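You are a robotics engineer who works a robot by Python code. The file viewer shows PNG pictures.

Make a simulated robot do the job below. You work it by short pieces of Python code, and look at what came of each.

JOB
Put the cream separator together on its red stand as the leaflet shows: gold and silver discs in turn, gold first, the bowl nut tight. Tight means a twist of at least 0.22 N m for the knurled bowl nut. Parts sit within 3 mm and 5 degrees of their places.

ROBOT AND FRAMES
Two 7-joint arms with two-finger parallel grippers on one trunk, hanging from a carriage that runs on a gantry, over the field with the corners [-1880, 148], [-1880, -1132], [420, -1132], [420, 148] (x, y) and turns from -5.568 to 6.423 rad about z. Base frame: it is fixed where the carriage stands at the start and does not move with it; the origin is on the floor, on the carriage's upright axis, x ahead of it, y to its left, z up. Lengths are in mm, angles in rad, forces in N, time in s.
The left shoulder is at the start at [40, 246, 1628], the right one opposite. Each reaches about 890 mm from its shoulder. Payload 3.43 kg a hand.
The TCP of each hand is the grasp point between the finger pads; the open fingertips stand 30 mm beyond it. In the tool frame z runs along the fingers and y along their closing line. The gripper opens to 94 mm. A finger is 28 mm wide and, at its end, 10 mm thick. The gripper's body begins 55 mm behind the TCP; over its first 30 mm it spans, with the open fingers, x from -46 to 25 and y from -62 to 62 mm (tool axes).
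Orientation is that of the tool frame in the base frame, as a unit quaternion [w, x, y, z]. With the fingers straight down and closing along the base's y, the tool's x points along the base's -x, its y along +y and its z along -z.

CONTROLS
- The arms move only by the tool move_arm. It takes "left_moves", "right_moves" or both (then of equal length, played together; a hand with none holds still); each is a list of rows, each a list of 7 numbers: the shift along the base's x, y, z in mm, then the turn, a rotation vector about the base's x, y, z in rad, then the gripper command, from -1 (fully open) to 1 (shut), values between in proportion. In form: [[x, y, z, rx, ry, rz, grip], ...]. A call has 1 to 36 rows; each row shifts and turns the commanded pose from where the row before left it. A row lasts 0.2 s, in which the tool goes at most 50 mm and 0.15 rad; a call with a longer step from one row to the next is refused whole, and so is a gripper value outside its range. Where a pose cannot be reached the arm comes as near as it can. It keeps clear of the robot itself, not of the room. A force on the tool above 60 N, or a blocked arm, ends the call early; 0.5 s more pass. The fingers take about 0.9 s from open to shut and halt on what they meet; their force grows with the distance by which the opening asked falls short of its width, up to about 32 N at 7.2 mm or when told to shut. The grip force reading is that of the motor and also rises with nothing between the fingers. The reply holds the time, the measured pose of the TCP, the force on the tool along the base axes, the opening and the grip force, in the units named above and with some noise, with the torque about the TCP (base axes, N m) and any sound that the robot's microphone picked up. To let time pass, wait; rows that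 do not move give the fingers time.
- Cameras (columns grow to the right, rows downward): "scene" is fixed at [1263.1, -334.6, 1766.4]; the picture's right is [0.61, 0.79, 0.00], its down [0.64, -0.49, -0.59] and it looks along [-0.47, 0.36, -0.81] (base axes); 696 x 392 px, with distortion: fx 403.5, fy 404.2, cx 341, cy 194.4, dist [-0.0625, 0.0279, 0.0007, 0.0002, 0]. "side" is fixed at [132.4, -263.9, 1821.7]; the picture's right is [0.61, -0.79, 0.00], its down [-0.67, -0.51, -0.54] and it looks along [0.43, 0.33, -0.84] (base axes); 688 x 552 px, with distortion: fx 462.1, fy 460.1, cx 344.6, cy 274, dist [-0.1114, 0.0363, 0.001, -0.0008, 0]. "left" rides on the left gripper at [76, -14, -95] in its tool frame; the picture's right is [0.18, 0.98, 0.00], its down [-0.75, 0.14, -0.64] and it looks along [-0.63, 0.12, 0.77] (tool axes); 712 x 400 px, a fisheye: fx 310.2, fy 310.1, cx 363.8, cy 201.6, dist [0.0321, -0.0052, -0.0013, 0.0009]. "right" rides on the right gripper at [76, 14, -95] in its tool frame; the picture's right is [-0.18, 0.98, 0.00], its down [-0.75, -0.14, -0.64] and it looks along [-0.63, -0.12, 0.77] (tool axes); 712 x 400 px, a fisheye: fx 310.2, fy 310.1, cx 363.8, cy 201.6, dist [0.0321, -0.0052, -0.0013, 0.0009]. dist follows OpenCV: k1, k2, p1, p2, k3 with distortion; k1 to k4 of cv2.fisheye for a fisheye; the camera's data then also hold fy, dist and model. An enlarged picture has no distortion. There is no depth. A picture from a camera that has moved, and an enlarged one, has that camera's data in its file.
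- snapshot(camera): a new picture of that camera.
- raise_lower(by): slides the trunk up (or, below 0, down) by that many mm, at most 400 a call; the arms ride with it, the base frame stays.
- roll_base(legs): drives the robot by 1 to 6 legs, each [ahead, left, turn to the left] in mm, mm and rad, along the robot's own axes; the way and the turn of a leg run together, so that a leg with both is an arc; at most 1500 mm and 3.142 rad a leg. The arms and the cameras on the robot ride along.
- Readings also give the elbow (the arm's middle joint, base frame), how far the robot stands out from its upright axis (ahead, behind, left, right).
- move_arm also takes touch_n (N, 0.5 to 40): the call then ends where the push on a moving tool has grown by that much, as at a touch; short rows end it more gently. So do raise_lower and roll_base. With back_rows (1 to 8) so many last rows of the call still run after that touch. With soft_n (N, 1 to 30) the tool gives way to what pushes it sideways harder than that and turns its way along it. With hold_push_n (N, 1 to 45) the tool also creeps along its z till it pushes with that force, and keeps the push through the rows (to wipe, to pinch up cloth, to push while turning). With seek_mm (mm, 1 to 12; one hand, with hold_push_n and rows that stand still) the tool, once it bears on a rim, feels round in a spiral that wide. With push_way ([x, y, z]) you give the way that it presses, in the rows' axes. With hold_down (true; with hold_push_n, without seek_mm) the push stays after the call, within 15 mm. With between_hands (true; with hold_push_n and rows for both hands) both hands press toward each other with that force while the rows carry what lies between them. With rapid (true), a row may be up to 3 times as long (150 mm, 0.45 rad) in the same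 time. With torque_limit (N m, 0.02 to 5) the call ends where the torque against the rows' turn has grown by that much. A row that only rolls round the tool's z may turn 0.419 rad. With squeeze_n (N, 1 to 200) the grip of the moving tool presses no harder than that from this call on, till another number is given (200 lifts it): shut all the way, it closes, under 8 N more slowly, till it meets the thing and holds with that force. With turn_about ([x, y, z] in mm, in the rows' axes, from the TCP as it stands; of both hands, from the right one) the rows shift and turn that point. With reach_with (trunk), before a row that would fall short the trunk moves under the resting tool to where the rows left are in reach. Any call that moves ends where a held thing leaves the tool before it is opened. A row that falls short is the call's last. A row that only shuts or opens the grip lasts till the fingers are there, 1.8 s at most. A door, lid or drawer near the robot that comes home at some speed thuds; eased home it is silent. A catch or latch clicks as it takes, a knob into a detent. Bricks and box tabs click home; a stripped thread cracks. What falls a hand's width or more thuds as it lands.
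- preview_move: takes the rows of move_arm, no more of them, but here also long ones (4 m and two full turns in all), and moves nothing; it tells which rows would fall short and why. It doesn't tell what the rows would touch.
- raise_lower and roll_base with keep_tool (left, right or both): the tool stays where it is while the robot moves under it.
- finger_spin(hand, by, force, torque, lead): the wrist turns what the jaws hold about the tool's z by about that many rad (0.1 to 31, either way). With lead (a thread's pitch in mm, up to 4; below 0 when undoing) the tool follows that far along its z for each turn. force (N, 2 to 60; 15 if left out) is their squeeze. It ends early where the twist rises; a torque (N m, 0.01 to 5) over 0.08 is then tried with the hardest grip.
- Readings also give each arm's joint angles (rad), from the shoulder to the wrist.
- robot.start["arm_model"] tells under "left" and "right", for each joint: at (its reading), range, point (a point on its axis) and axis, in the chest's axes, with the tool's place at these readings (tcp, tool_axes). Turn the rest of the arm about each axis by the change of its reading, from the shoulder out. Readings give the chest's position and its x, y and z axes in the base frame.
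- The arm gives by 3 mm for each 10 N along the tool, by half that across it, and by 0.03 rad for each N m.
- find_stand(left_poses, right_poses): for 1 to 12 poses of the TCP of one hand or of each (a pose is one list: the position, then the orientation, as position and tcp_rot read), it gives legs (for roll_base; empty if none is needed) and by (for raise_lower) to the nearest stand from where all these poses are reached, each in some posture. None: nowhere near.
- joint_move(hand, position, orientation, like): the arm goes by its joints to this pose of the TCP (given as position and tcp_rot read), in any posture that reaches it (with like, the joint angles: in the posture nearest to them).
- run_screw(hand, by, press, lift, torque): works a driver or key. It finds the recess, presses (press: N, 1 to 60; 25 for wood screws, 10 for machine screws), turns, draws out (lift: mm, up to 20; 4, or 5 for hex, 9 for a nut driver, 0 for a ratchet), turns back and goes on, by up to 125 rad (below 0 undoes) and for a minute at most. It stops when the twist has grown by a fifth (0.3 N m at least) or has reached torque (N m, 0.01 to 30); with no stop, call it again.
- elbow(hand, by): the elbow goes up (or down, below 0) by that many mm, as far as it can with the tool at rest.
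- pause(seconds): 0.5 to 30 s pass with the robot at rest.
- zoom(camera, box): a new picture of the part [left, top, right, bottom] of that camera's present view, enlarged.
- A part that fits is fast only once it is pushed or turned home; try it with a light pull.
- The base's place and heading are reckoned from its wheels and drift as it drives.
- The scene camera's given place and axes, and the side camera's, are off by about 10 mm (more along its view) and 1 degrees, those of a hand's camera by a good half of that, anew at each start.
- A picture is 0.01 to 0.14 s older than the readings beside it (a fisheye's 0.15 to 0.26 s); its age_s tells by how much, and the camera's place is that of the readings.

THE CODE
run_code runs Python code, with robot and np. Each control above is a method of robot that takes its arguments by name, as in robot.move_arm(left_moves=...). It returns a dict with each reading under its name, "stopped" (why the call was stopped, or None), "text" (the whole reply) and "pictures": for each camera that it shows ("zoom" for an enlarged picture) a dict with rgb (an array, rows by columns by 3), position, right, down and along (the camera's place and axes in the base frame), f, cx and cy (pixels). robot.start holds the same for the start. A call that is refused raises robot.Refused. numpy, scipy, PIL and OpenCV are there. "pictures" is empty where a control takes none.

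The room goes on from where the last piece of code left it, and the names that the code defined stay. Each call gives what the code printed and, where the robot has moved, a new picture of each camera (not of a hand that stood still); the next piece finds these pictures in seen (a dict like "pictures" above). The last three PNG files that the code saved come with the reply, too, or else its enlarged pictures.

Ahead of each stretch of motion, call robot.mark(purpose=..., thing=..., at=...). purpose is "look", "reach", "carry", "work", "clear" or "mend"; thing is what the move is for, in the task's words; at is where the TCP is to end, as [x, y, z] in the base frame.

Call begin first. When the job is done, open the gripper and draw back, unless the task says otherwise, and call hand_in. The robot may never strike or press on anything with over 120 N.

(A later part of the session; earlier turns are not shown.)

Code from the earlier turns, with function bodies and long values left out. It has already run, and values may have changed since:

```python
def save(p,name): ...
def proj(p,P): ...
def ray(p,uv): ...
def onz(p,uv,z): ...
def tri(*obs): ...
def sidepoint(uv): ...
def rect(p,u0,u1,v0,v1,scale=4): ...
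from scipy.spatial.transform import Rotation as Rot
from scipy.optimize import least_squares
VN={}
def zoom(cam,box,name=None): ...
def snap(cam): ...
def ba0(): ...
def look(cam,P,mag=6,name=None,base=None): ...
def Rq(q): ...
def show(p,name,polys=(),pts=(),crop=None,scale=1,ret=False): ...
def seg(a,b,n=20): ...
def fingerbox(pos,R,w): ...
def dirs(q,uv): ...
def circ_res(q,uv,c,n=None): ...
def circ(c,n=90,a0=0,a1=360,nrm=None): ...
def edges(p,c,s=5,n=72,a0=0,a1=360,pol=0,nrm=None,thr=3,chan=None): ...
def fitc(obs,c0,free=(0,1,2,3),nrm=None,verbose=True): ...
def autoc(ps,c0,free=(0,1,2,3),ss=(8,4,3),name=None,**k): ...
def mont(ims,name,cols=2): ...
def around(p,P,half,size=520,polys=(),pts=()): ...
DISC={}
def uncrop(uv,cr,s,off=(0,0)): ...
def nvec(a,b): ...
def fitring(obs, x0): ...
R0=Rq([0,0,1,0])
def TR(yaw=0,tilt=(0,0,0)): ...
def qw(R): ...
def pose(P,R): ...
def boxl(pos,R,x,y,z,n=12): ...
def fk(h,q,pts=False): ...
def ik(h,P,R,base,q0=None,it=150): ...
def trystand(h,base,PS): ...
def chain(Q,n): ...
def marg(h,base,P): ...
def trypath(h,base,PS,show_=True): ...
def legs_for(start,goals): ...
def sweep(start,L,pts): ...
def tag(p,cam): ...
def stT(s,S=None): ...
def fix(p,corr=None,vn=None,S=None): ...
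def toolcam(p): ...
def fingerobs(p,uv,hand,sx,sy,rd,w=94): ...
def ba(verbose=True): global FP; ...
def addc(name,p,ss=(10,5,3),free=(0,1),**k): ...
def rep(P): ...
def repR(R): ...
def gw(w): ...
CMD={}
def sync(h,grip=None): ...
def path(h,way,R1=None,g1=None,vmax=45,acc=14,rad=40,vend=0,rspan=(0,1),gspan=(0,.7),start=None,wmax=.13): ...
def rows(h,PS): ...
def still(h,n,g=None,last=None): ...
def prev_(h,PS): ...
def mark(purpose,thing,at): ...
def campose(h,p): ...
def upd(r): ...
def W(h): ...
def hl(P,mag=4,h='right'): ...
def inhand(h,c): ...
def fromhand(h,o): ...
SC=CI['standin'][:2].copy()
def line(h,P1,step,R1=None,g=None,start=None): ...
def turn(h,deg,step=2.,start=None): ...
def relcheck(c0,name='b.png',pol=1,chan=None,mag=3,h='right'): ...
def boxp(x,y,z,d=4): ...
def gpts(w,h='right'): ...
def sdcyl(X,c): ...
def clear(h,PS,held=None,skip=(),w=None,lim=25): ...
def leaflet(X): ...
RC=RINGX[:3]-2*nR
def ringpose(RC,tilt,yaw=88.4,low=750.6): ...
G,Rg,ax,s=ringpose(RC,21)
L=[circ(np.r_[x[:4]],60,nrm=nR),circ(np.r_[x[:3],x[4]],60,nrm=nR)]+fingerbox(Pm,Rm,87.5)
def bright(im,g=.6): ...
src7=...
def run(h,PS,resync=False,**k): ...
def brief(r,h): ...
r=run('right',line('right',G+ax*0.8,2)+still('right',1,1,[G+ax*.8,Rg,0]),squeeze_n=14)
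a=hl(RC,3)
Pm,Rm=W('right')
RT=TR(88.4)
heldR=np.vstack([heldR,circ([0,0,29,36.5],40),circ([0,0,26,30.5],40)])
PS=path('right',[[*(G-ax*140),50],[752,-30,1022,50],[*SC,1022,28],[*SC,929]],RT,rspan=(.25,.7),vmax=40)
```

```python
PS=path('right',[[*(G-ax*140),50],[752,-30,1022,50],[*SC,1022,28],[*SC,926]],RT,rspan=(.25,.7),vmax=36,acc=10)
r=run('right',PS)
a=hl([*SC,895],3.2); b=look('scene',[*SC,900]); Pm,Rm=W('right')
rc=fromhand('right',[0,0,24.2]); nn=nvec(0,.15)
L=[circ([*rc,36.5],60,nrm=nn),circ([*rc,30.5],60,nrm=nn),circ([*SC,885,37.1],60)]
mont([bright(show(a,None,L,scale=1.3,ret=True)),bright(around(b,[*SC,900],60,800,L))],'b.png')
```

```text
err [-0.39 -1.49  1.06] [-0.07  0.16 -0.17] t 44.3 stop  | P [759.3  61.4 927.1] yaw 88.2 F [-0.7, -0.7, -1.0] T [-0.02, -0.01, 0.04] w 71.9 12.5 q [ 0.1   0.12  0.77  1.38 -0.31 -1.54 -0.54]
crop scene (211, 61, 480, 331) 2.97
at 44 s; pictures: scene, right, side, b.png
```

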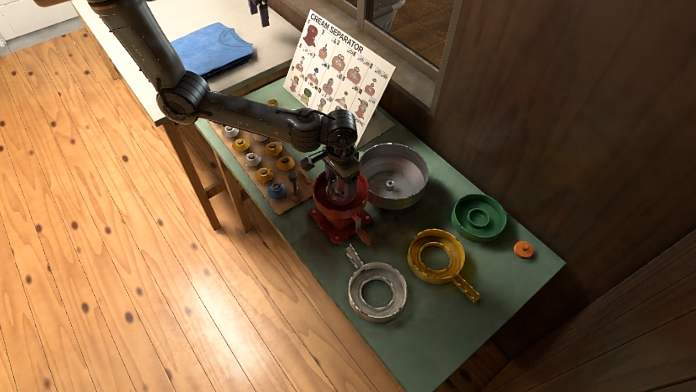

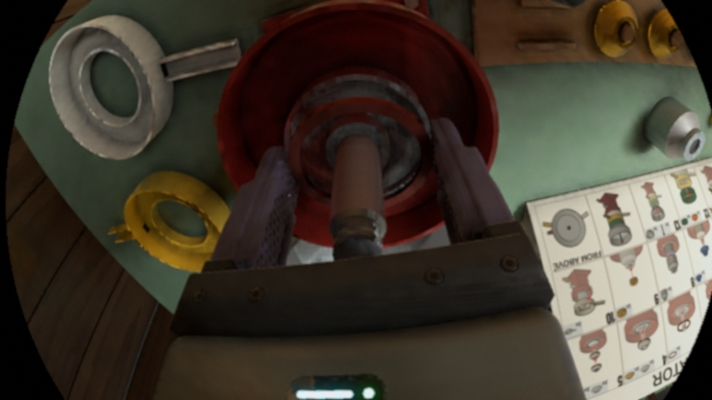

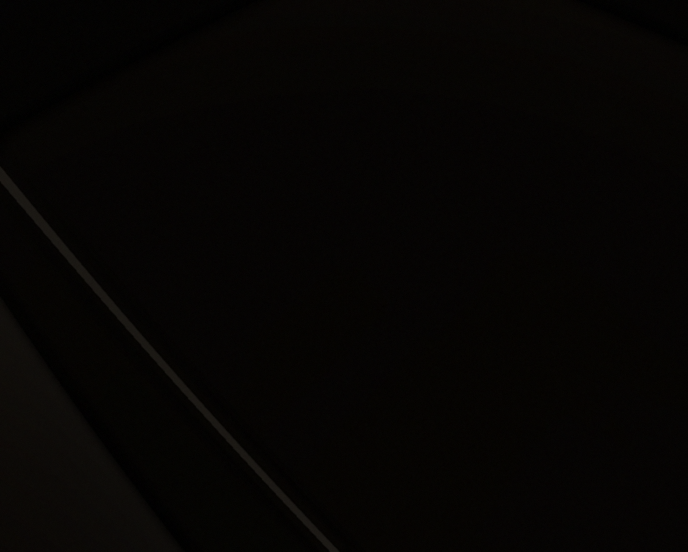

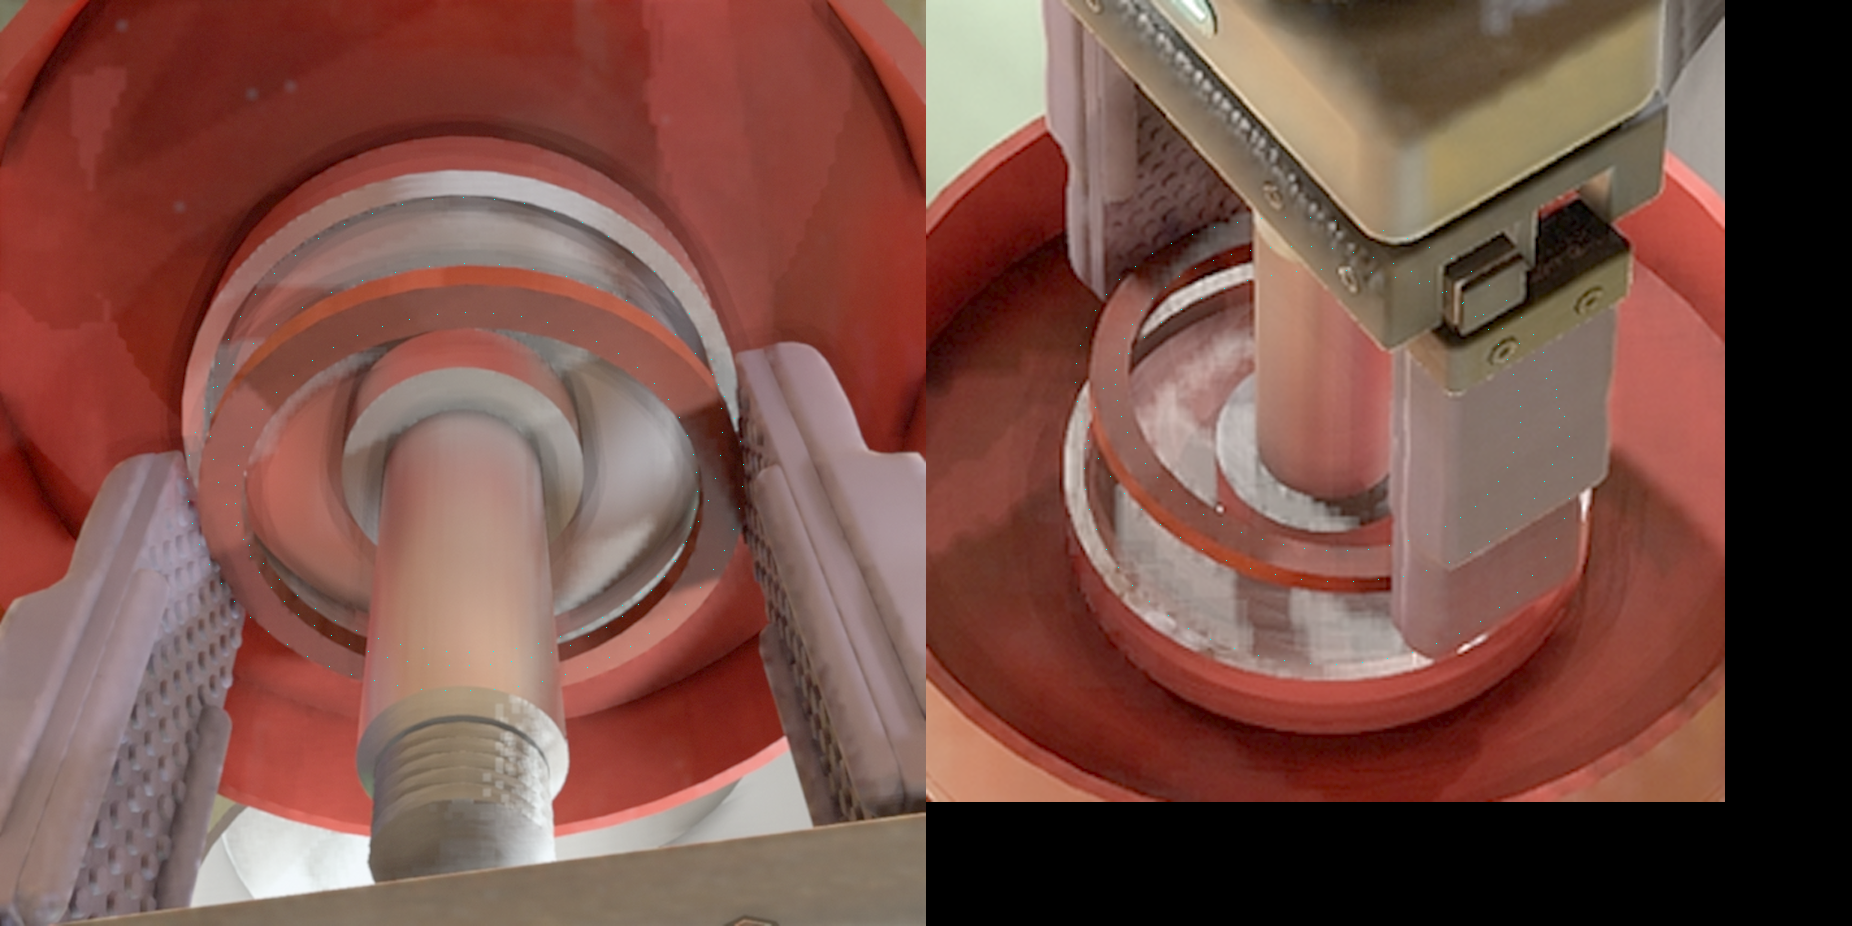

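```python
def anchor(p,c,**k):
    # shift this hand view so that a known circle falls on its place
    VN.pop(p['view'],None); s=autoc([p],c,free=(0,1),**k); d=np.r_[np.array(c[:2])-s[:2],0]
    q=fix(p); Rw=np.stack([q['right'],q['down'],q['along']],1); VN[p['view']]=np.r_[0,0,0,Rw.T@d]; print('view shifted by',d[:2]); return d
d=anchor(a,np.r_[SC,885,37.1],ss=(6,3),pol=1,thr=1.5,a0=205,a1=335)
autoc([a],np.r_[SC,890.7,17],free=(0,1),ss=(5,3),pol=-1,thr=1.5,a0=190,a1=350)
ob=[(a,uncrop([(470,284),(200,500),(742,490),(300,648),(620,665),(345,303),(590,305)],(0,0),1.3),0),(a,uncrop([(245,490),(702,490),(300,617),(640,617),(365,652),(560,657),(330,365),(600,358)],(0,0),1.3),1),
(b,uncrop([(1130,360),(1160,455),(1240,513),(1330,532),(1170,283)],(211,61),2.97,(926,0)),1),(b,uncrop([(1090,370),(1125,460),(1370,578),(1130,275)],(211,61),2.97,(926,0)),0)]
x=fitring(ob,[*rc,36.5,30.5,0,.15])
for it in range(2):
    nn=nvec(*x[5:]); ob=[]
    for p in(a,b):
        for k in(0,1):
            c=np.r_[x[:3],x[3+k]]; uv=edges(p,c,2.5,n=120,nrm=nn,thr=2); ob.append((p,uv,k))
    x=fitring(ob,x)
nn=nvec(*x[5:]); L=[circ(x[:4],90,nrm=nn),circ(np.r_[x[:3],x[4]],90,nrm=nn),circ([*SC,885,37.1],60)]
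print('mid centre rel',(x[:3]-2*nn)[:2]-SC)
mont([bright(around(a,[*SC,900],48,900,L)),bright(around(b,[*SC,900],50,800,L))],'b.png')
```

```text
circle [760.26  62.35 885.    37.1 ] [('right', 72, 0.34)]
view shifted by [-0.61  0.53]
  circle [759.69  63.22 890.7   17.  ] [('right', 72, 0.22)]
[758.54  64.63 901.35  36.33  30.68   0.04   0.15] 0.36801566465948976
[758.54  65.06 901.12  36.73  31.06   0.03   0.15] 0.3577675536415789
[758.59  65.2  901.04  36.87  31.18   0.02   0.15] 0.3062099067573084
mid centre rel [-1.11  2.02]
crop right (83, 121, 626, 664) 1.66
crop scene (233, 84, 458, 308) 3.57
at 44 s; pictures: b.png
```

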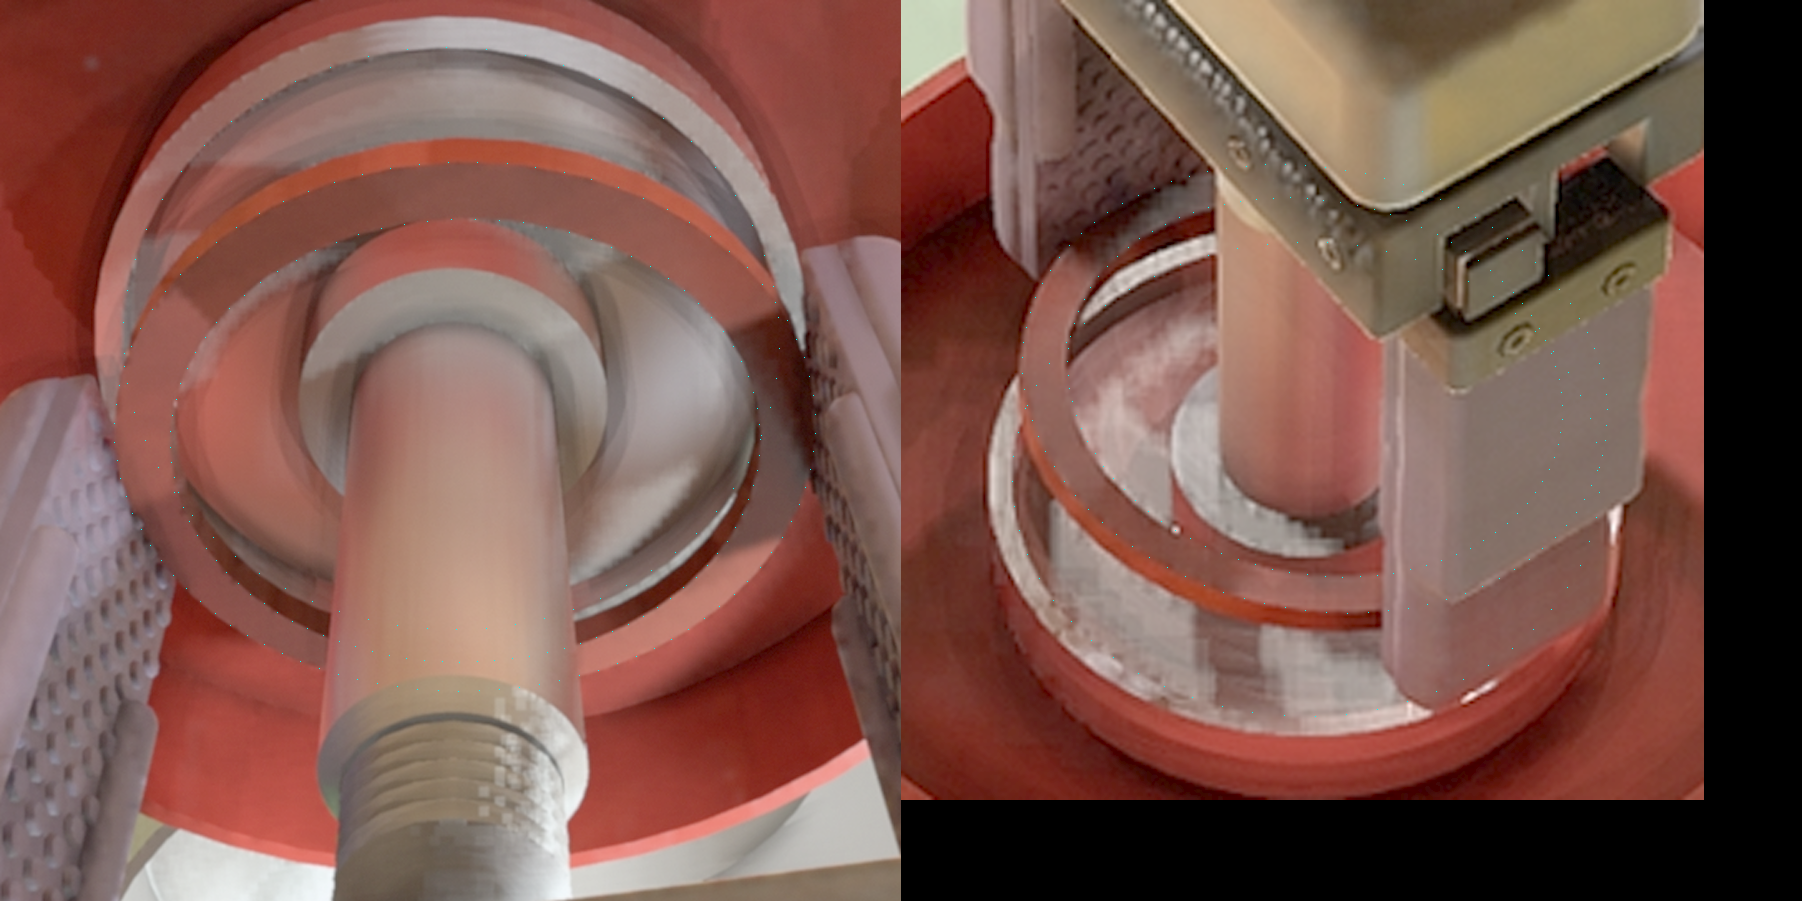

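```python
t1=edges(a,np.r_[SC,885,37.1],3,pol=1,thr=1.5,a0=195,a1=345); t2=edges(a,np.r_[SC,885,40],3,pol=-1,thr=1.5,a0=185,a1=355,chan=[0,.7,.7]); t3=edges(a,np.r_[SC,890.7,17],3,pol=-1,thr=1.5,a0=170,a1=370,chan=[0,.7,.7])
for uv,c in((t1,np.r_[SC,885,37.0]),(t2,np.r_[SC,885,40]),(t3,np.r_[SC,890.7,17])): fitc([(a,uv)],c,(0,1,2))
for ro in(36,36.3,36.6):
  for obs in(ob[:2],ob):
    def res(y): return np.concatenate([circ_res(fix(p),uv,np.r_[y[:3],(ro,y[3])[k]],nvec(*y[4:])) for p,uv,k in obs])
    s=least_squares(res,np.r_[x[:3],x[4:]],loss='cauchy',f_scale=.6); print(ro,len(obs),s.x,(s.x[:3]-2*nvec(*s.x[4:]))[:2]-SC,round(s.cost,1))
```

```text
circle [759.42  62.25 886.86  37.  ] [('right', 70, 0.18)]
  circle [759.48  62.54 886.33  40.  ] [('right', 71, 0.17)]
  circle [759.46  62.51 892.29  17.  ] [('right', 72, 0.09)]
36 2 [758.16  63.22 904.08  30.45   0.02   0.15] [-1.54  0.04] 10.1
36 4 [758.48  64.09 902.62  30.58   0.02   0.13] [-1.22  0.94] 73.0
36.3 2 [758.31  63.92 903.02  30.71   0.02   0.15] [-1.39  0.73] 10.1
36.3 4 [758.48  64.41 902.18  30.78   0.02   0.14] [-1.22  1.25] 55.6
36.6 2 [758.46  64.61 901.96  30.96   0.02   0.15] [-1.24  1.43] 10.1
36.6 4 [758.53  64.8  901.63  30.99   0.02   0.15] [-1.17  1.62] 38.5
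at 44 s; pictures: none, as the robot has not moved
```

```python
P=CMD['right'][0]+[1.2,-1.4,-3]
PS=line('right',P,4); PS+=line('right',P-[0,0,10.5],1.8,start=PS[-1])
r=run('right',PS,touch_n=2.5); print(CMD['right'][0])
a=hl([*SC,888],3.5); b=look('scene',[*SC,890])
anchor(a,np.r_[SC,885,40],ss=(6,3),pol=-1,thr=1.5,a0=200,a1=340,chan=[0,.7,.7])
L=[circ([*SC,885,37.1],60)]
mont([bright(around(a,[*SC,888],48,900,L)),bright(around(b,[*SC,890],50,800,L))],'b.png')
```

```text
err [-1.41 -0.94  4.03] [-0.03  0.12 -0.25] t 46.2 stop stopped in row 7 (right hand): the force on the tool changed by as much as was asked; the commanded pose now l | P [759.4  60.5 916.5] yaw 88.1 F [-0.2, 0.6, 0.2] T [-0.03, -0.02, 0.01] w 71.9 11.9 q [ 0.1   0.12  0.77  1.35 -0.31 -1.5  -0.54]
[760.85  61.48 916.53]
  circle [759.73  63.27 885.    40.  ] [('right', 70, 0.51)]
view shifted by [-0.07 -0.39]
crop right (59, 77, 658, 676) 1.5
crop scene (236, 85, 455, 304) 3.65
at 46 s; pictures: scene, right, side, b.png
```

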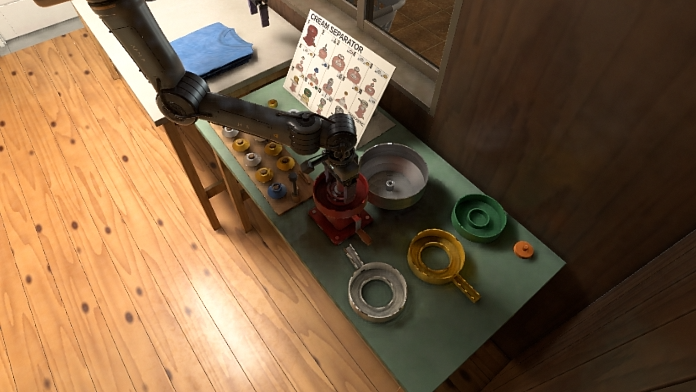

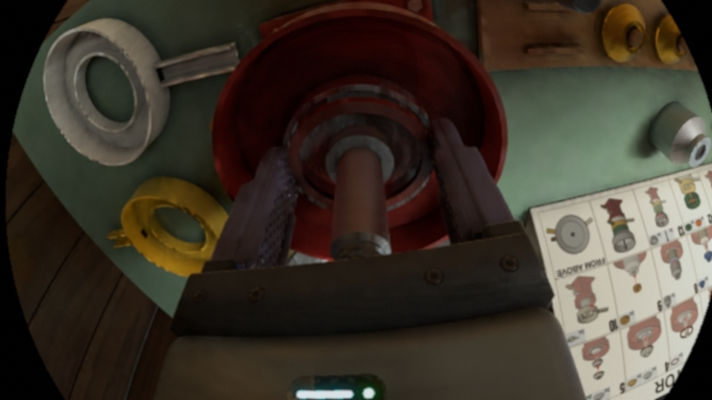

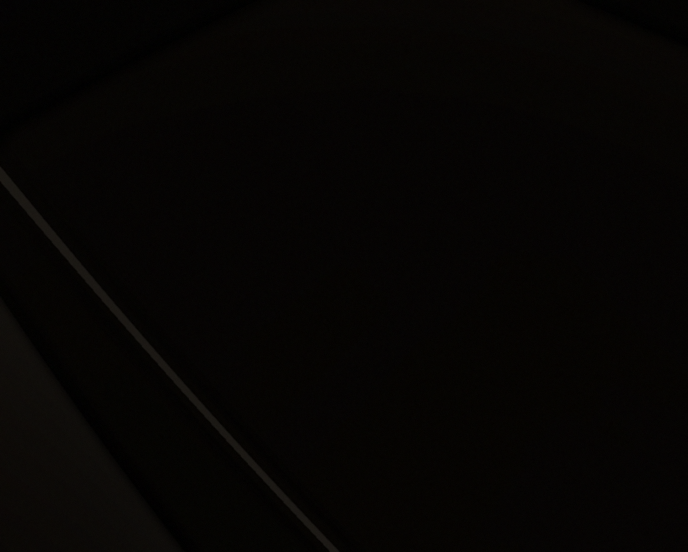

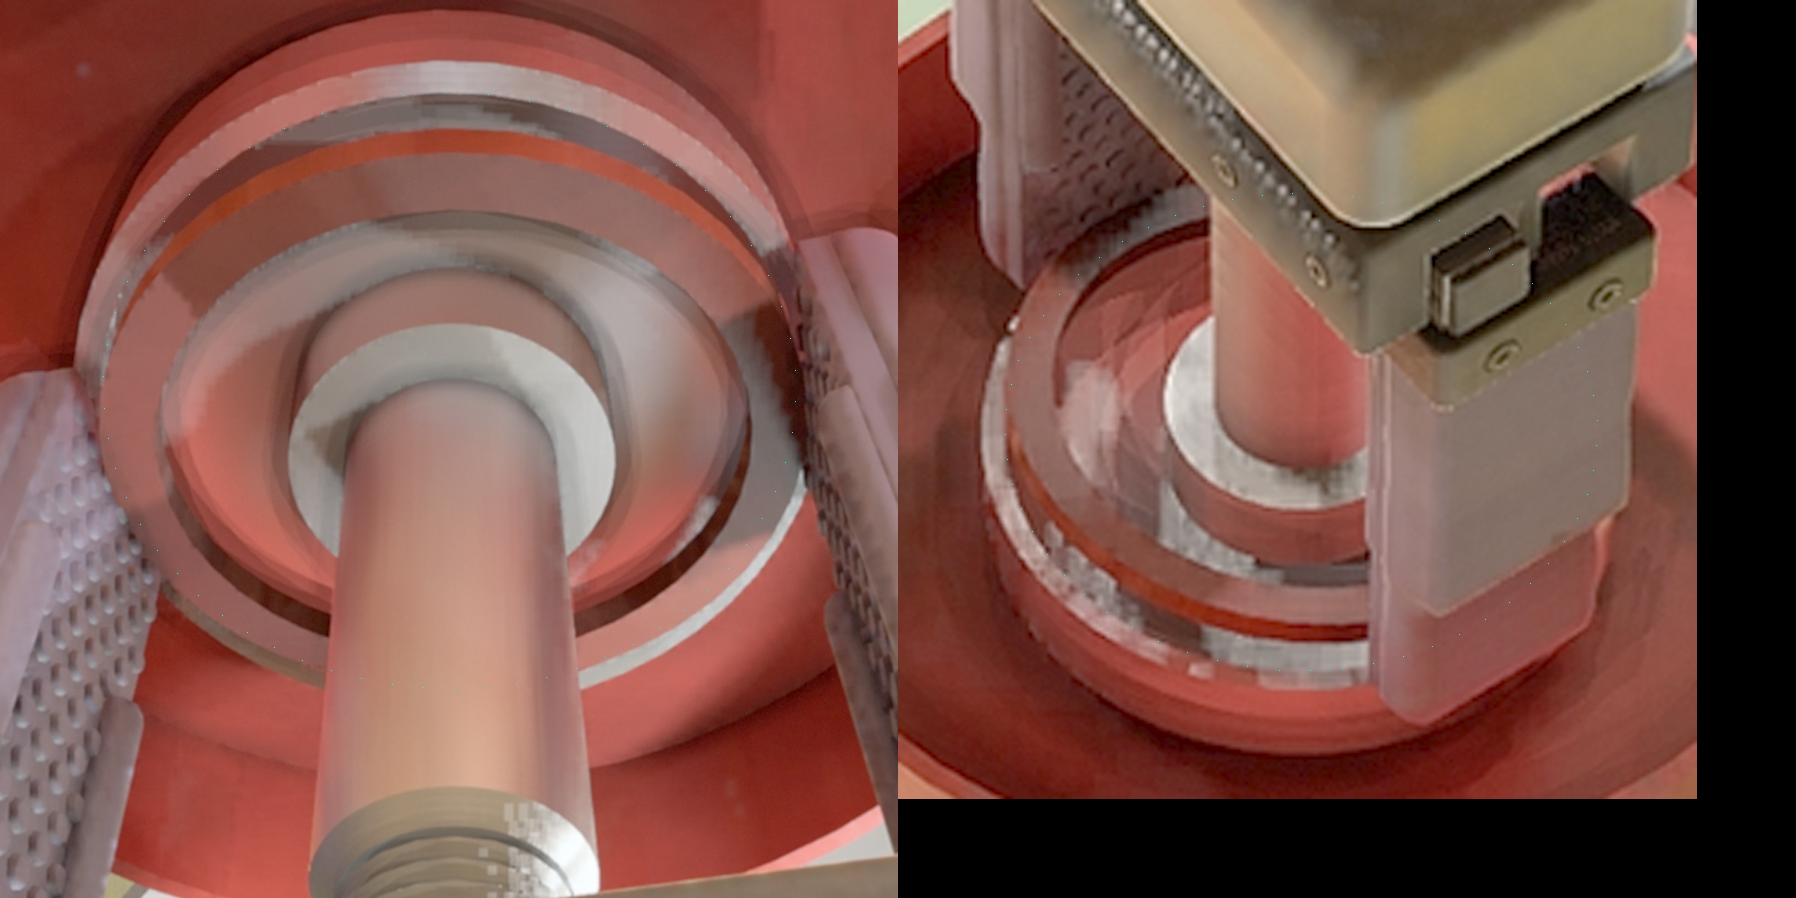

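```python
t2=edges(a,np.r_[SC,885,40],4,pol=-1,thr=1.5,a0=200,a1=340,chan=[0,.7,.7]); t3=edges(a,np.r_[SC,890.7,17],4,pol=-1,thr=1.5,a0=170,a1=370,chan=[0,.7,.7])
T2=fitc([(a,t2)],np.r_[SC,885,40],(0,1,2)); T3=fitc([(a,t3)],np.r_[SC,890.7,17],(0,1,2))
cr=(59,77); ob=[(a,uncrop([(450,152),(100,420),(805,420),(230,640),(700,607),(250,215),(650,205)],cr,1.5),0),(a,uncrop([(455,210),(161,420),(749,420),(250,605),(660,597),(300,250),(620,253)],cr,1.5),1)]
y=np.r_[SC,891.5,30.7,0,.15]
for it in range(3):
    def res(y): return np.concatenate([circ_res(fix(p),uv,np.r_[y[:3],(36.3,y[3])[k]],nvec(*y[4:])) for p,uv,k in ob])
    y=least_squares(res,y,loss='cauchy',f_scale=.6).x
    ob=[(a,edges(a,np.r_[y[:3],(36.3,y[3])[k]],2.5,n=120,nrm=nvec(*y[4:]),thr=1.5),k) for k in(0,1)]
    print(y,'rel',(y[:3]-2*nvec(*y[4:]))[:2]-T3[:2], y[2]-T3[2]+890.7)
```

```text
circle [759.47  62.48 886.42  40.  ] [('right', 70, 0.19)]
  circle [759.43  62.38 892.46  17.  ] [('right', 72, 0.08)]
[758.93  62.54 892.39  30.5   -0.02   0.14] rel [-0.46 -0.12] 890.6368133624756
[759.    62.25 892.54  30.64   0.01   0.15] rel [-0.46 -0.43] 890.7828353676214
[759.04  62.17 892.5   30.7    0.02   0.15] rel [-0.44 -0.51] 890.7392463007596
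at 46 s; pictures: none, as the robot has not moved
```

```python
P=CMD['right'][0]+[.4,.6,0]
PS=line('right',P,2); PS+=still('right',1,last=PS[-1])+still('right',1,gw(79),PS[-1])+still('right',2,gw(79),PS[-1])
r=run('right',PS)
a=hl([*SC,888],3.5); b=look('scene',[*SC,890])
anchor(a,np.r_[SC,885,40],ss=(6,3),pol=-1,thr=1.5,a0=200,a1=340,chan=[0,.7,.7])
L=[circ([*SC,885,37.1],60),circ([*SC,883,30.6],60)]
mont([bright(around(a,[*SC,888],48,900,L)),bright(around(b,[*SC,890],50,800,L))],'b.png')
```

```text
err [-1.17 -0.88 -1.2 ] [ 0.01  0.27 -0.25] t 47.6 stop  | P [760.1  61.2 915.3] yaw 88.2 F [0.3, 0.1, -0.6] T [0.02, 0.0, -0.04] w 78.8 0.0 q [ 0.1   0.13  0.77  1.34 -0.31 -1.5  -0.54]
  circle [759.51  62.78 885.    40.  ] [('right', 71, 0.16)]
view shifted by [0.15 0.11]
crop right (55, 71, 661, 677) 1.49
crop scene (236, 85, 455, 304) 3.65
at 48 s; pictures: scene, right, side, b.png
```

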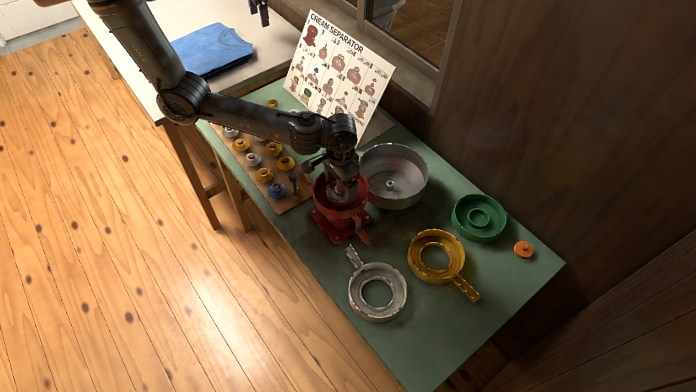

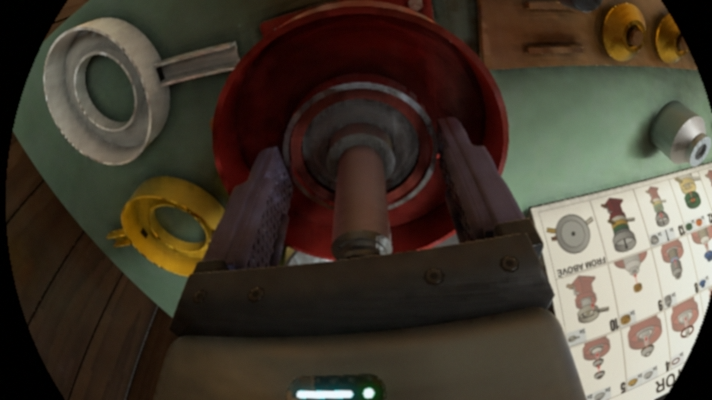

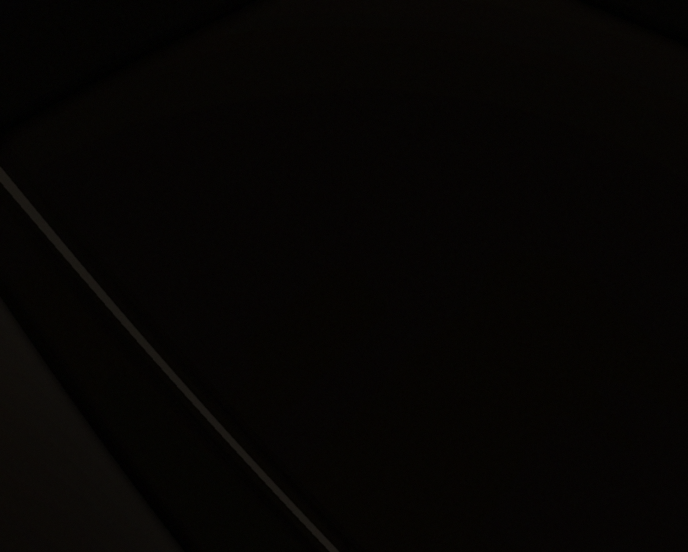

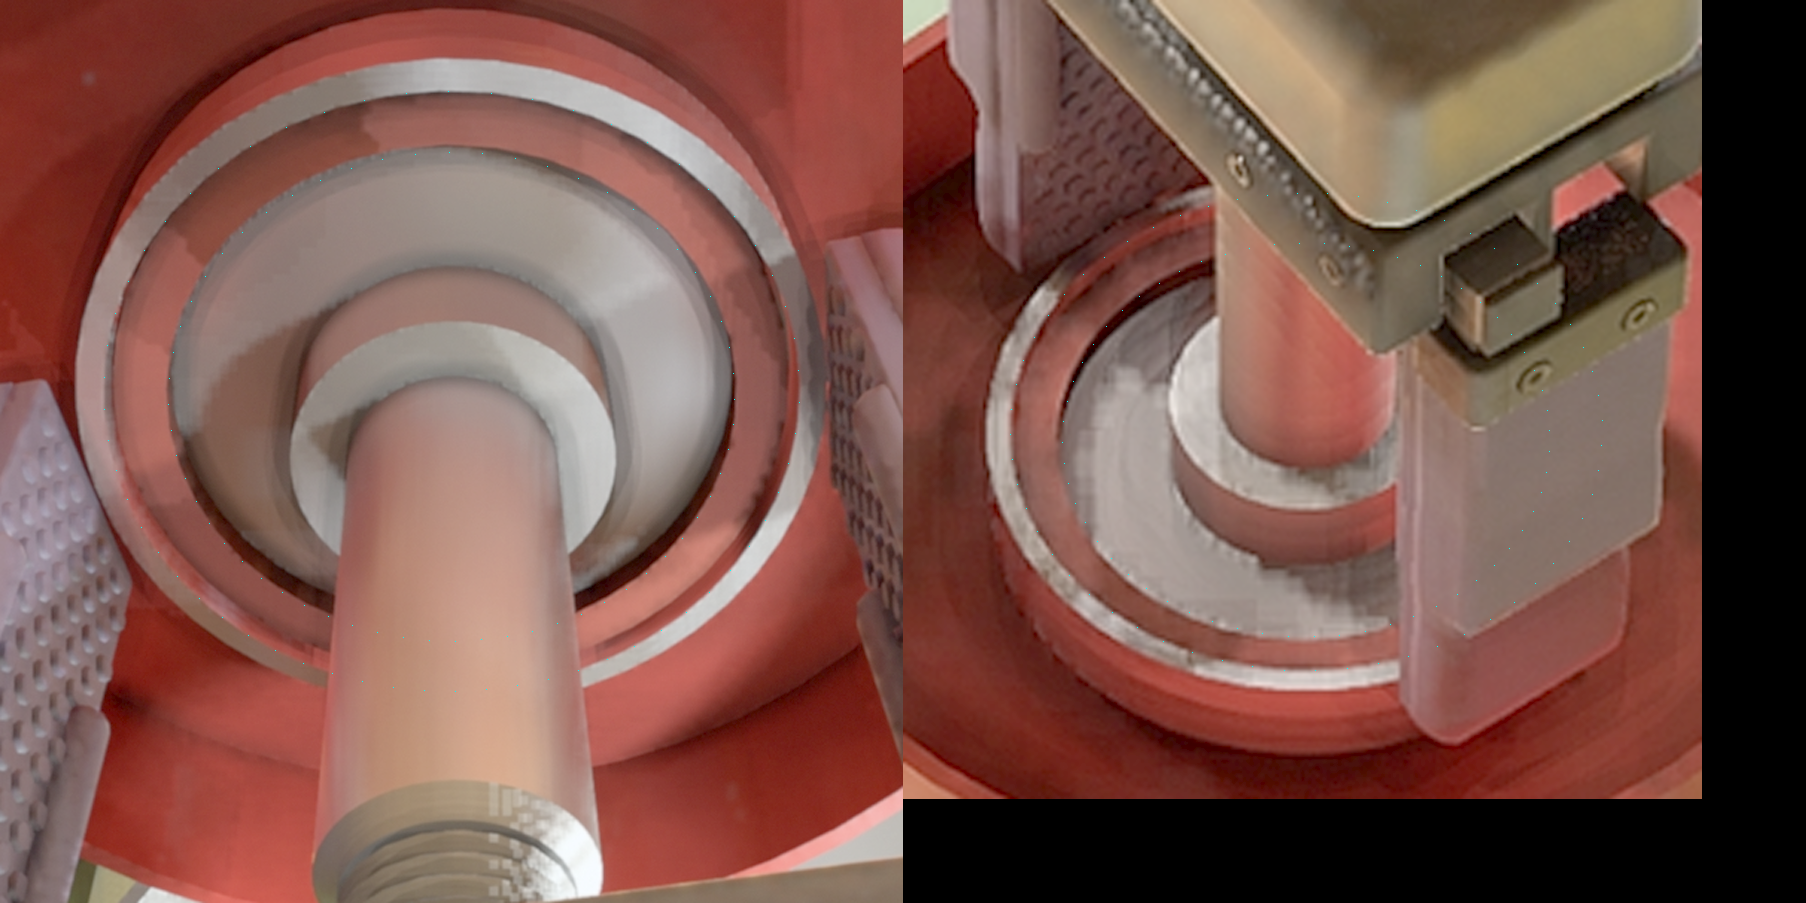

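```python
CMD['right'][0]=CMD['right'][0]+[-1.0,-.9,-1.3]
ORDER=[(4,0),(3,1),(4,1),(2,0),(3,0),(1,1),(2,1),(0,0),(1,0),(0,1)]
print([DISC[k][1] for k in ORDER])
ZG=797.0
def discway(xy,zend):
    P=CMD['right'][0]; u=(xy-P[:2])/np.linalg.norm(xy-P[:2])
    return [[*P[:2],1018,38],[*(xy-u*25),935,90],[*xy,850,30],[*xy,zend]]
xy=DISC[ORDER[0]][0]
mark('clear','sealing ring',[*SC,1005]); 
PS=path('right',discway(xy,826),RT,gw(66),gspan=(.3,1)); clear('right',PS,lim=20)
mark('reach','gold disc 1',[*xy,ZG])
r=run('right',PS)
a=hl([*xy,775],4)
c=autoc([a],[*xy,773,29],free=(0,1,2),ss=(8,4,3),pol=1,chan=[0,0,1],thr=1.2); Pm,Rm=W('right'); print(c[:3]-Pm, np.r_[xy,773]-CMD['right'][0])
mont([bright(show(a,None,[circ(c,60),circ([*c[:2],c[2]+15,15.5],40),circ([*c[:2],c[2]+15,11.7],40)]+fingerbox(Pm,Rm,67.5),scale=1.3,ret=True))],'b.png',1)
```

```text
[True, False, True, False, True, False, True, False, True, False]
clearance {('fingers', 'stand'): (19.1, 0), ('fingers', 'tray'): (2.9, 0), ('body', 'tube'): (12.9, 0), ('fingers', 'tube'): (7.9, 6)}
err [-1.15  0.25  1.57] [-0.29  0.17 -0.43] t 51.2 stop  | P [500.5  38.9 827.6] yaw 88.0 F [-0.3, -0.8, 0.7] T [0.0, 0.0, -0.03] w 66.3 0.0 q [-0.26  0.02  0.12  1.52 -0.17 -1.27 -0.03]
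  circle [501.23  38.95 774.53  29.  ] [('right', 51, 0.53)]
[  0.76   0.04 -53.05] [  0.   0. -53.]
at 51 s; pictures: scene, right, side, b.png
```

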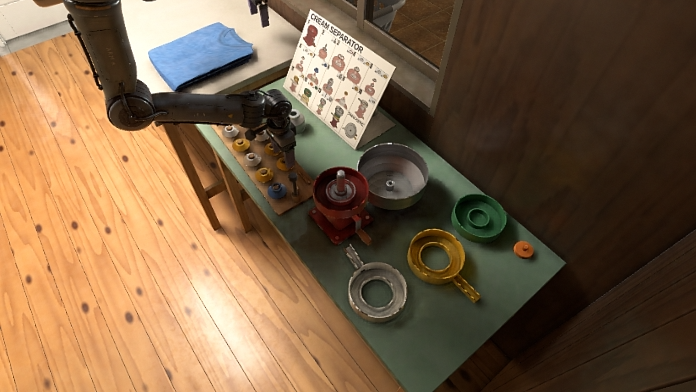

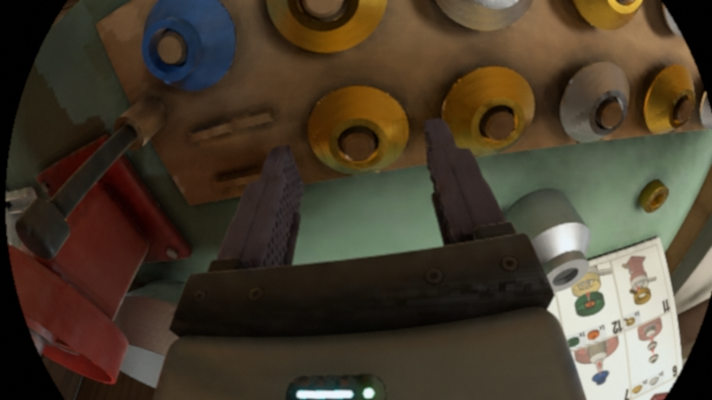

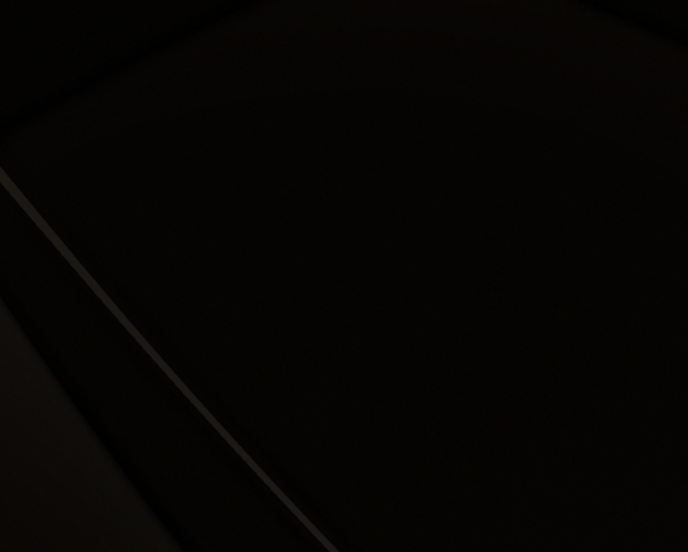

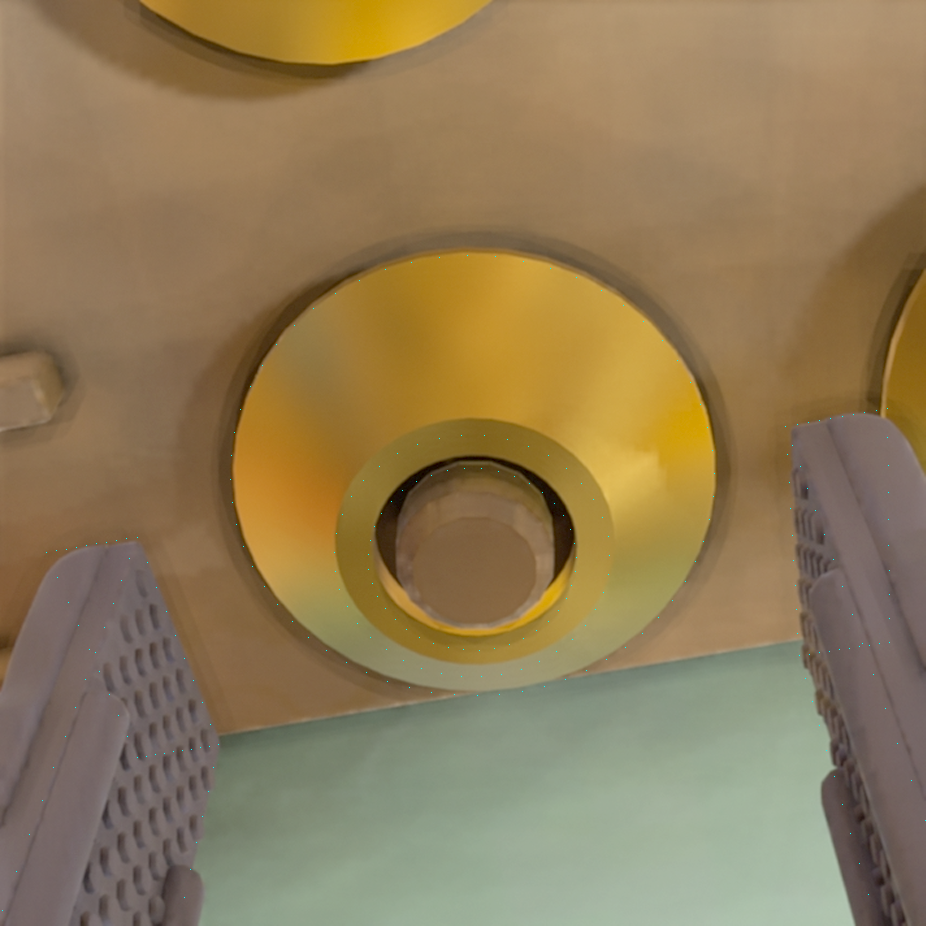

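```python
PS=path('right',[[xy[0]+.6,xy[1],ZG]],RT); PS+=still('right',1,1,PS[-1])
r=run('right',PS,squeeze_n=14)
heldD=np.vstack([circ([0,0,26,29],40),circ([0,0,18,21],30),circ([0,0,11,11.5],20)])
def carryway(xy,tgt,zend=982):
    u=(tgt-xy)/np.linalg.norm(tgt-xy)
    return [[*xy,870,40],[*(tgt-u*min(170,np.linalg.norm(tgt-xy)*.6)),1008,90],[*tgt,1012,22],[*tgt,zend]]
TG=SC+[.6,0]
PS=path('right',carryway(CMD['right'][0][:2],TG),RT); clear('right',PS,held=heldD,w=58,lim=20)
mark('carry','gold disc 1',[*SC,917])
if 55<r['right_gripper_width']<59.5:
    r=run('right',PS)
    a=hl([*SC,945],3); b=look('scene',[*SC,945]); Pm,Rm=W('right'); dc=fromhand('right',[0,0,24])
    L=[circ([*dc,29],60),circ([*dc[:2],dc[2]+13.5,15],40),circ([*SC,894.2,71.8],90),circ([*SC,958,9],30)]
    mont([bright(show(a,None,L,scale=1.3,ret=True)),bright(around(b,[*SC,945],60,800,L))],'b.png')
```

```text
err [-0.11  0.7   1.13] [-0.32  0.2  -0.41] t 53.1 stop  | P [502.1  39.4 798.1] yaw 88.0 F [0.5, -0.1, 0.5] T [-0.03, -0.02, -0.01] w 57.3 12.5 q [-0.22  0.03  0.1   1.4  -0.15 -1.18 -0.03]
clearance {('fingers', 'tube'): (17.4, 12), ('held', 'tube'): (10.2, 12)}
err [-0.59  0.81  1.71] [-0.26  0.15 -0.46] t 56.2 stop  | P [759.7  63.7 983.7] yaw 87.9 F [0.4, 0.5, -0.6] T [0.05, 0.01, 0.02] w 57.3 11.7 q [ 0.13  0.08  0.82  1.54 -0.33 -1.7  -0.56]
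crop scene (206, 54, 485, 333) 2.87
at 56 s; pictures: scene, right, side, b.png
```

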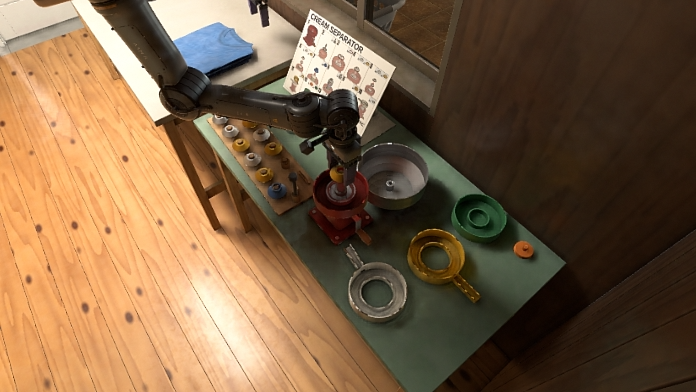

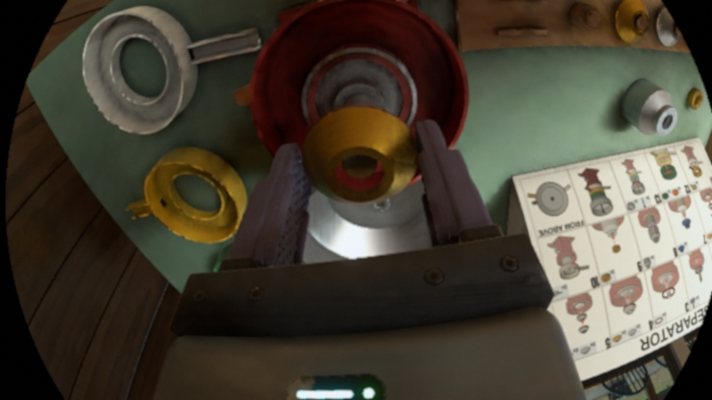

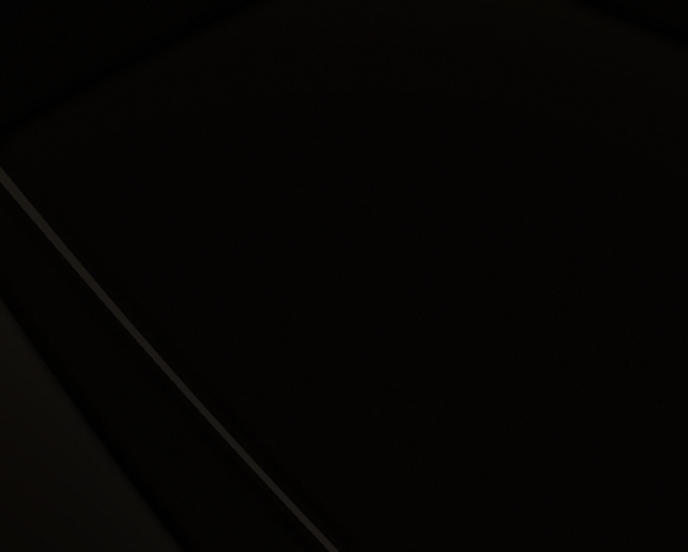

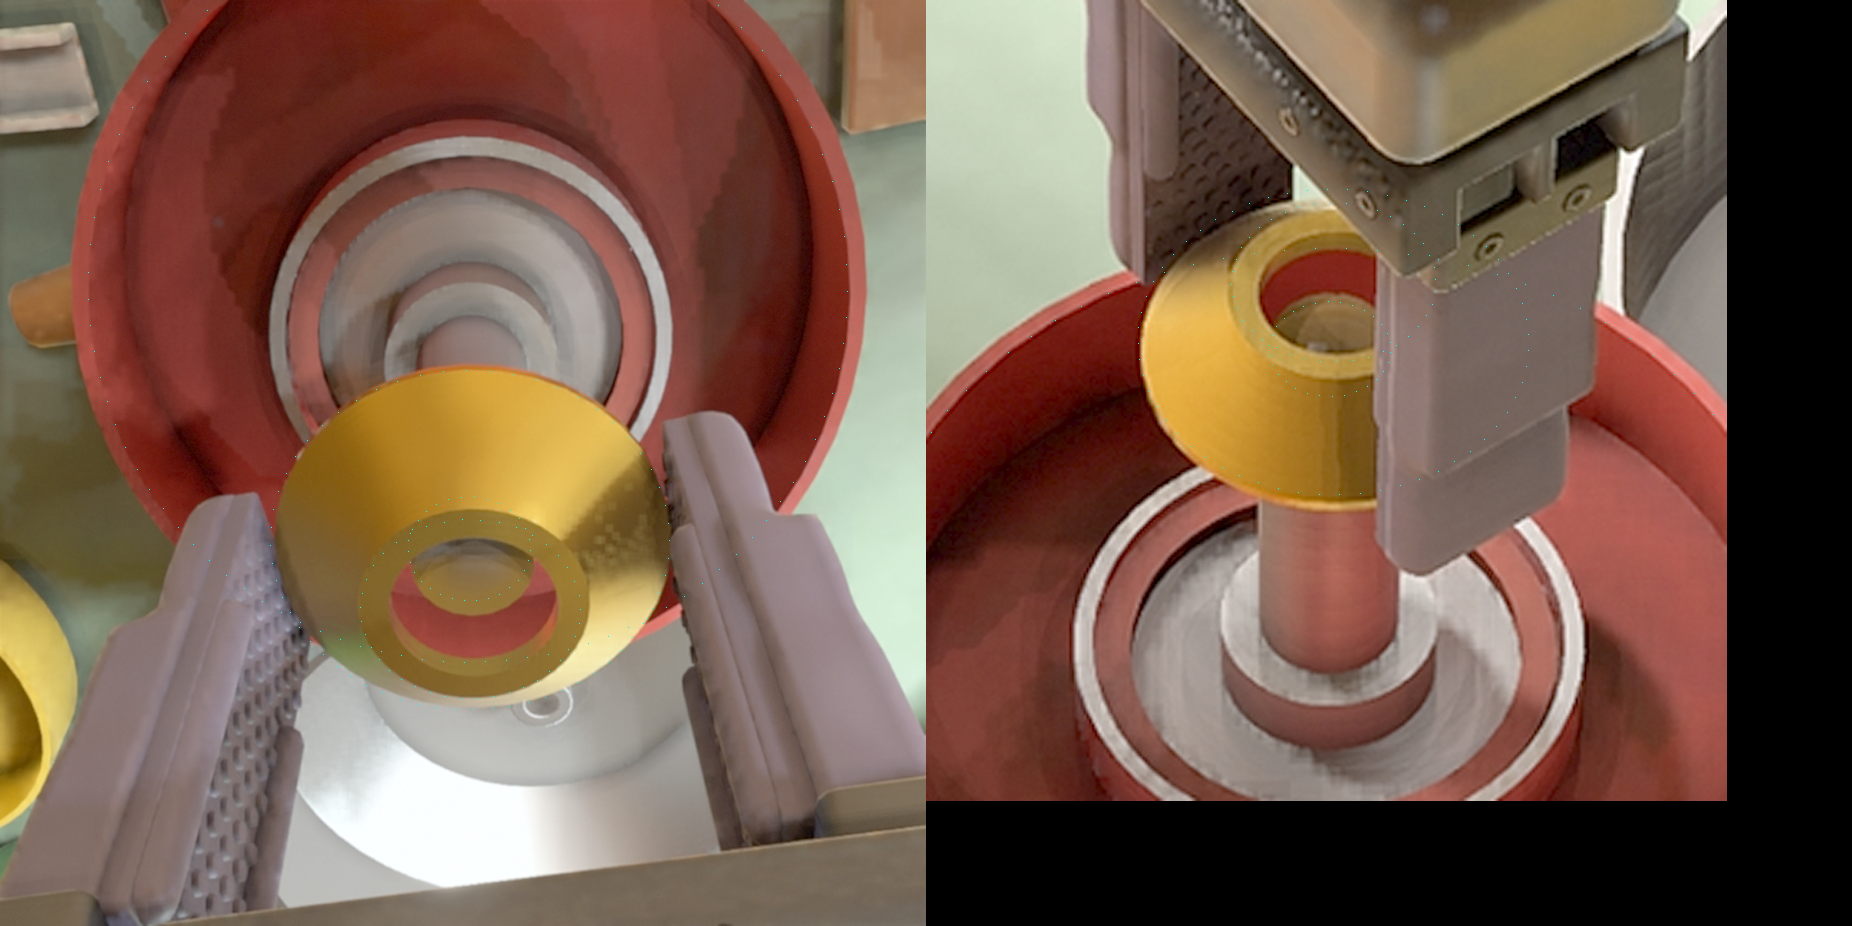

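```python
T2=autoc([a],np.r_[SC,885,40],free=(0,1,2),ss=(7,3,3),pol=-1,thr=1.2,a0=150,a1=390,chan=[0,.7,.7])
T1=autoc([a],np.r_[T2[:3],37],free=(0,1,2),ss=(3,3),pol=1,thr=1.2,a0=150,a1=390,chan=[0,.7,.7])
D1=autoc([a],np.r_[dc,29],free=(0,1,2),ss=(6,3,2),thr=1.2,pol=-1,chan=[0,1,-1])
D2=autoc([a],np.r_[D1[:2],D1[2]+13.5,15],free=(0,1,2,3),ss=(6,3,2),thr=1)
D3=autoc([a],np.r_[D2[:3],11.3],free=(0,1,3),ss=(5,3,2),thr=1,a0=170,a1=370)
D2b=autoc([a],np.r_[D1[:2],D1[2]+13.5,15],free=(2,3),ss=(6,3,2),thr=1)
E1=autoc([b],np.r_[dc-[0,0,1.5],29],free=(0,1),ss=(4,2),thr=1.2,a0=170,a1=320)
print(D1[:2]-T2[:2],D2[:2]-T2[:2],D1[2]-T2[2]+885, E1[:2]-SC)
```

```text
circle [759.48  63.33 886.29  40.  ] [('right', 68, 0.13)]
  circle [759.48  63.33 886.29  40.  ] [('right', 68, 0.13)]
  circle [759.48  63.32 886.03  37.  ] [('right', 67, 0.13)]
  circle [759.48  63.32 886.01  37.  ] [('right', 67, 0.13)]
  circle [759.21  63.87 958.79  29.  ] [('right', 69, 0.22)]
  circle [ 954.84  927.33 -260.66  184.2 ] [('right', 70, 0.16)]
  circle [ 963.96  952.45 -260.66   49.44] [('right', 34, 0.08)]
  circle [759.21  63.87 971.8   15.91] [('right', 70, 0.15)]
  circle [760.58  63.05 958.21  29.  ] [('scene', 70, 0.5)]
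[-0.27  0.54] [195.36 864.  ] 957.4976900407178 [0.93 0.17]
at 56 s; pictures: none, as the robot has not moved
```

```python
P=CMD['right'][0]+[.25,-.55,-5]
PS=line('right',P,5); PS+=line('right',[*P[:2],917],5,start=PS[-1])
r=run('right',PS,touch_n=3.5); print(CMD['right'][0])
a=hl([*SC,895],3.2); b=look('scene',[*SC,900])
mont([bright(around(a,[*SC,895],50,900)),bright(around(b,[*SC,900],55,800))],'b.png')
```

```text
err [-0.38  1.03  1.7 ] [-0.24  0.28 -0.36] t 59.3 stop  | P [760.1  63.4 918.7] yaw 88.0 F [-0.7, -0.9, -0.8] T [-0.04, 0.0, 0.03] w 57.3 12.1 q [ 0.11  0.13  0.76  1.34 -0.3  -1.51 -0.54]
[760.5   62.33 917.  ]
crop right (69, 87, 649, 666) 1.55
crop scene (222, 73, 469, 319) 3.24
at 59 s; pictures: scene, right, side, b.png
```

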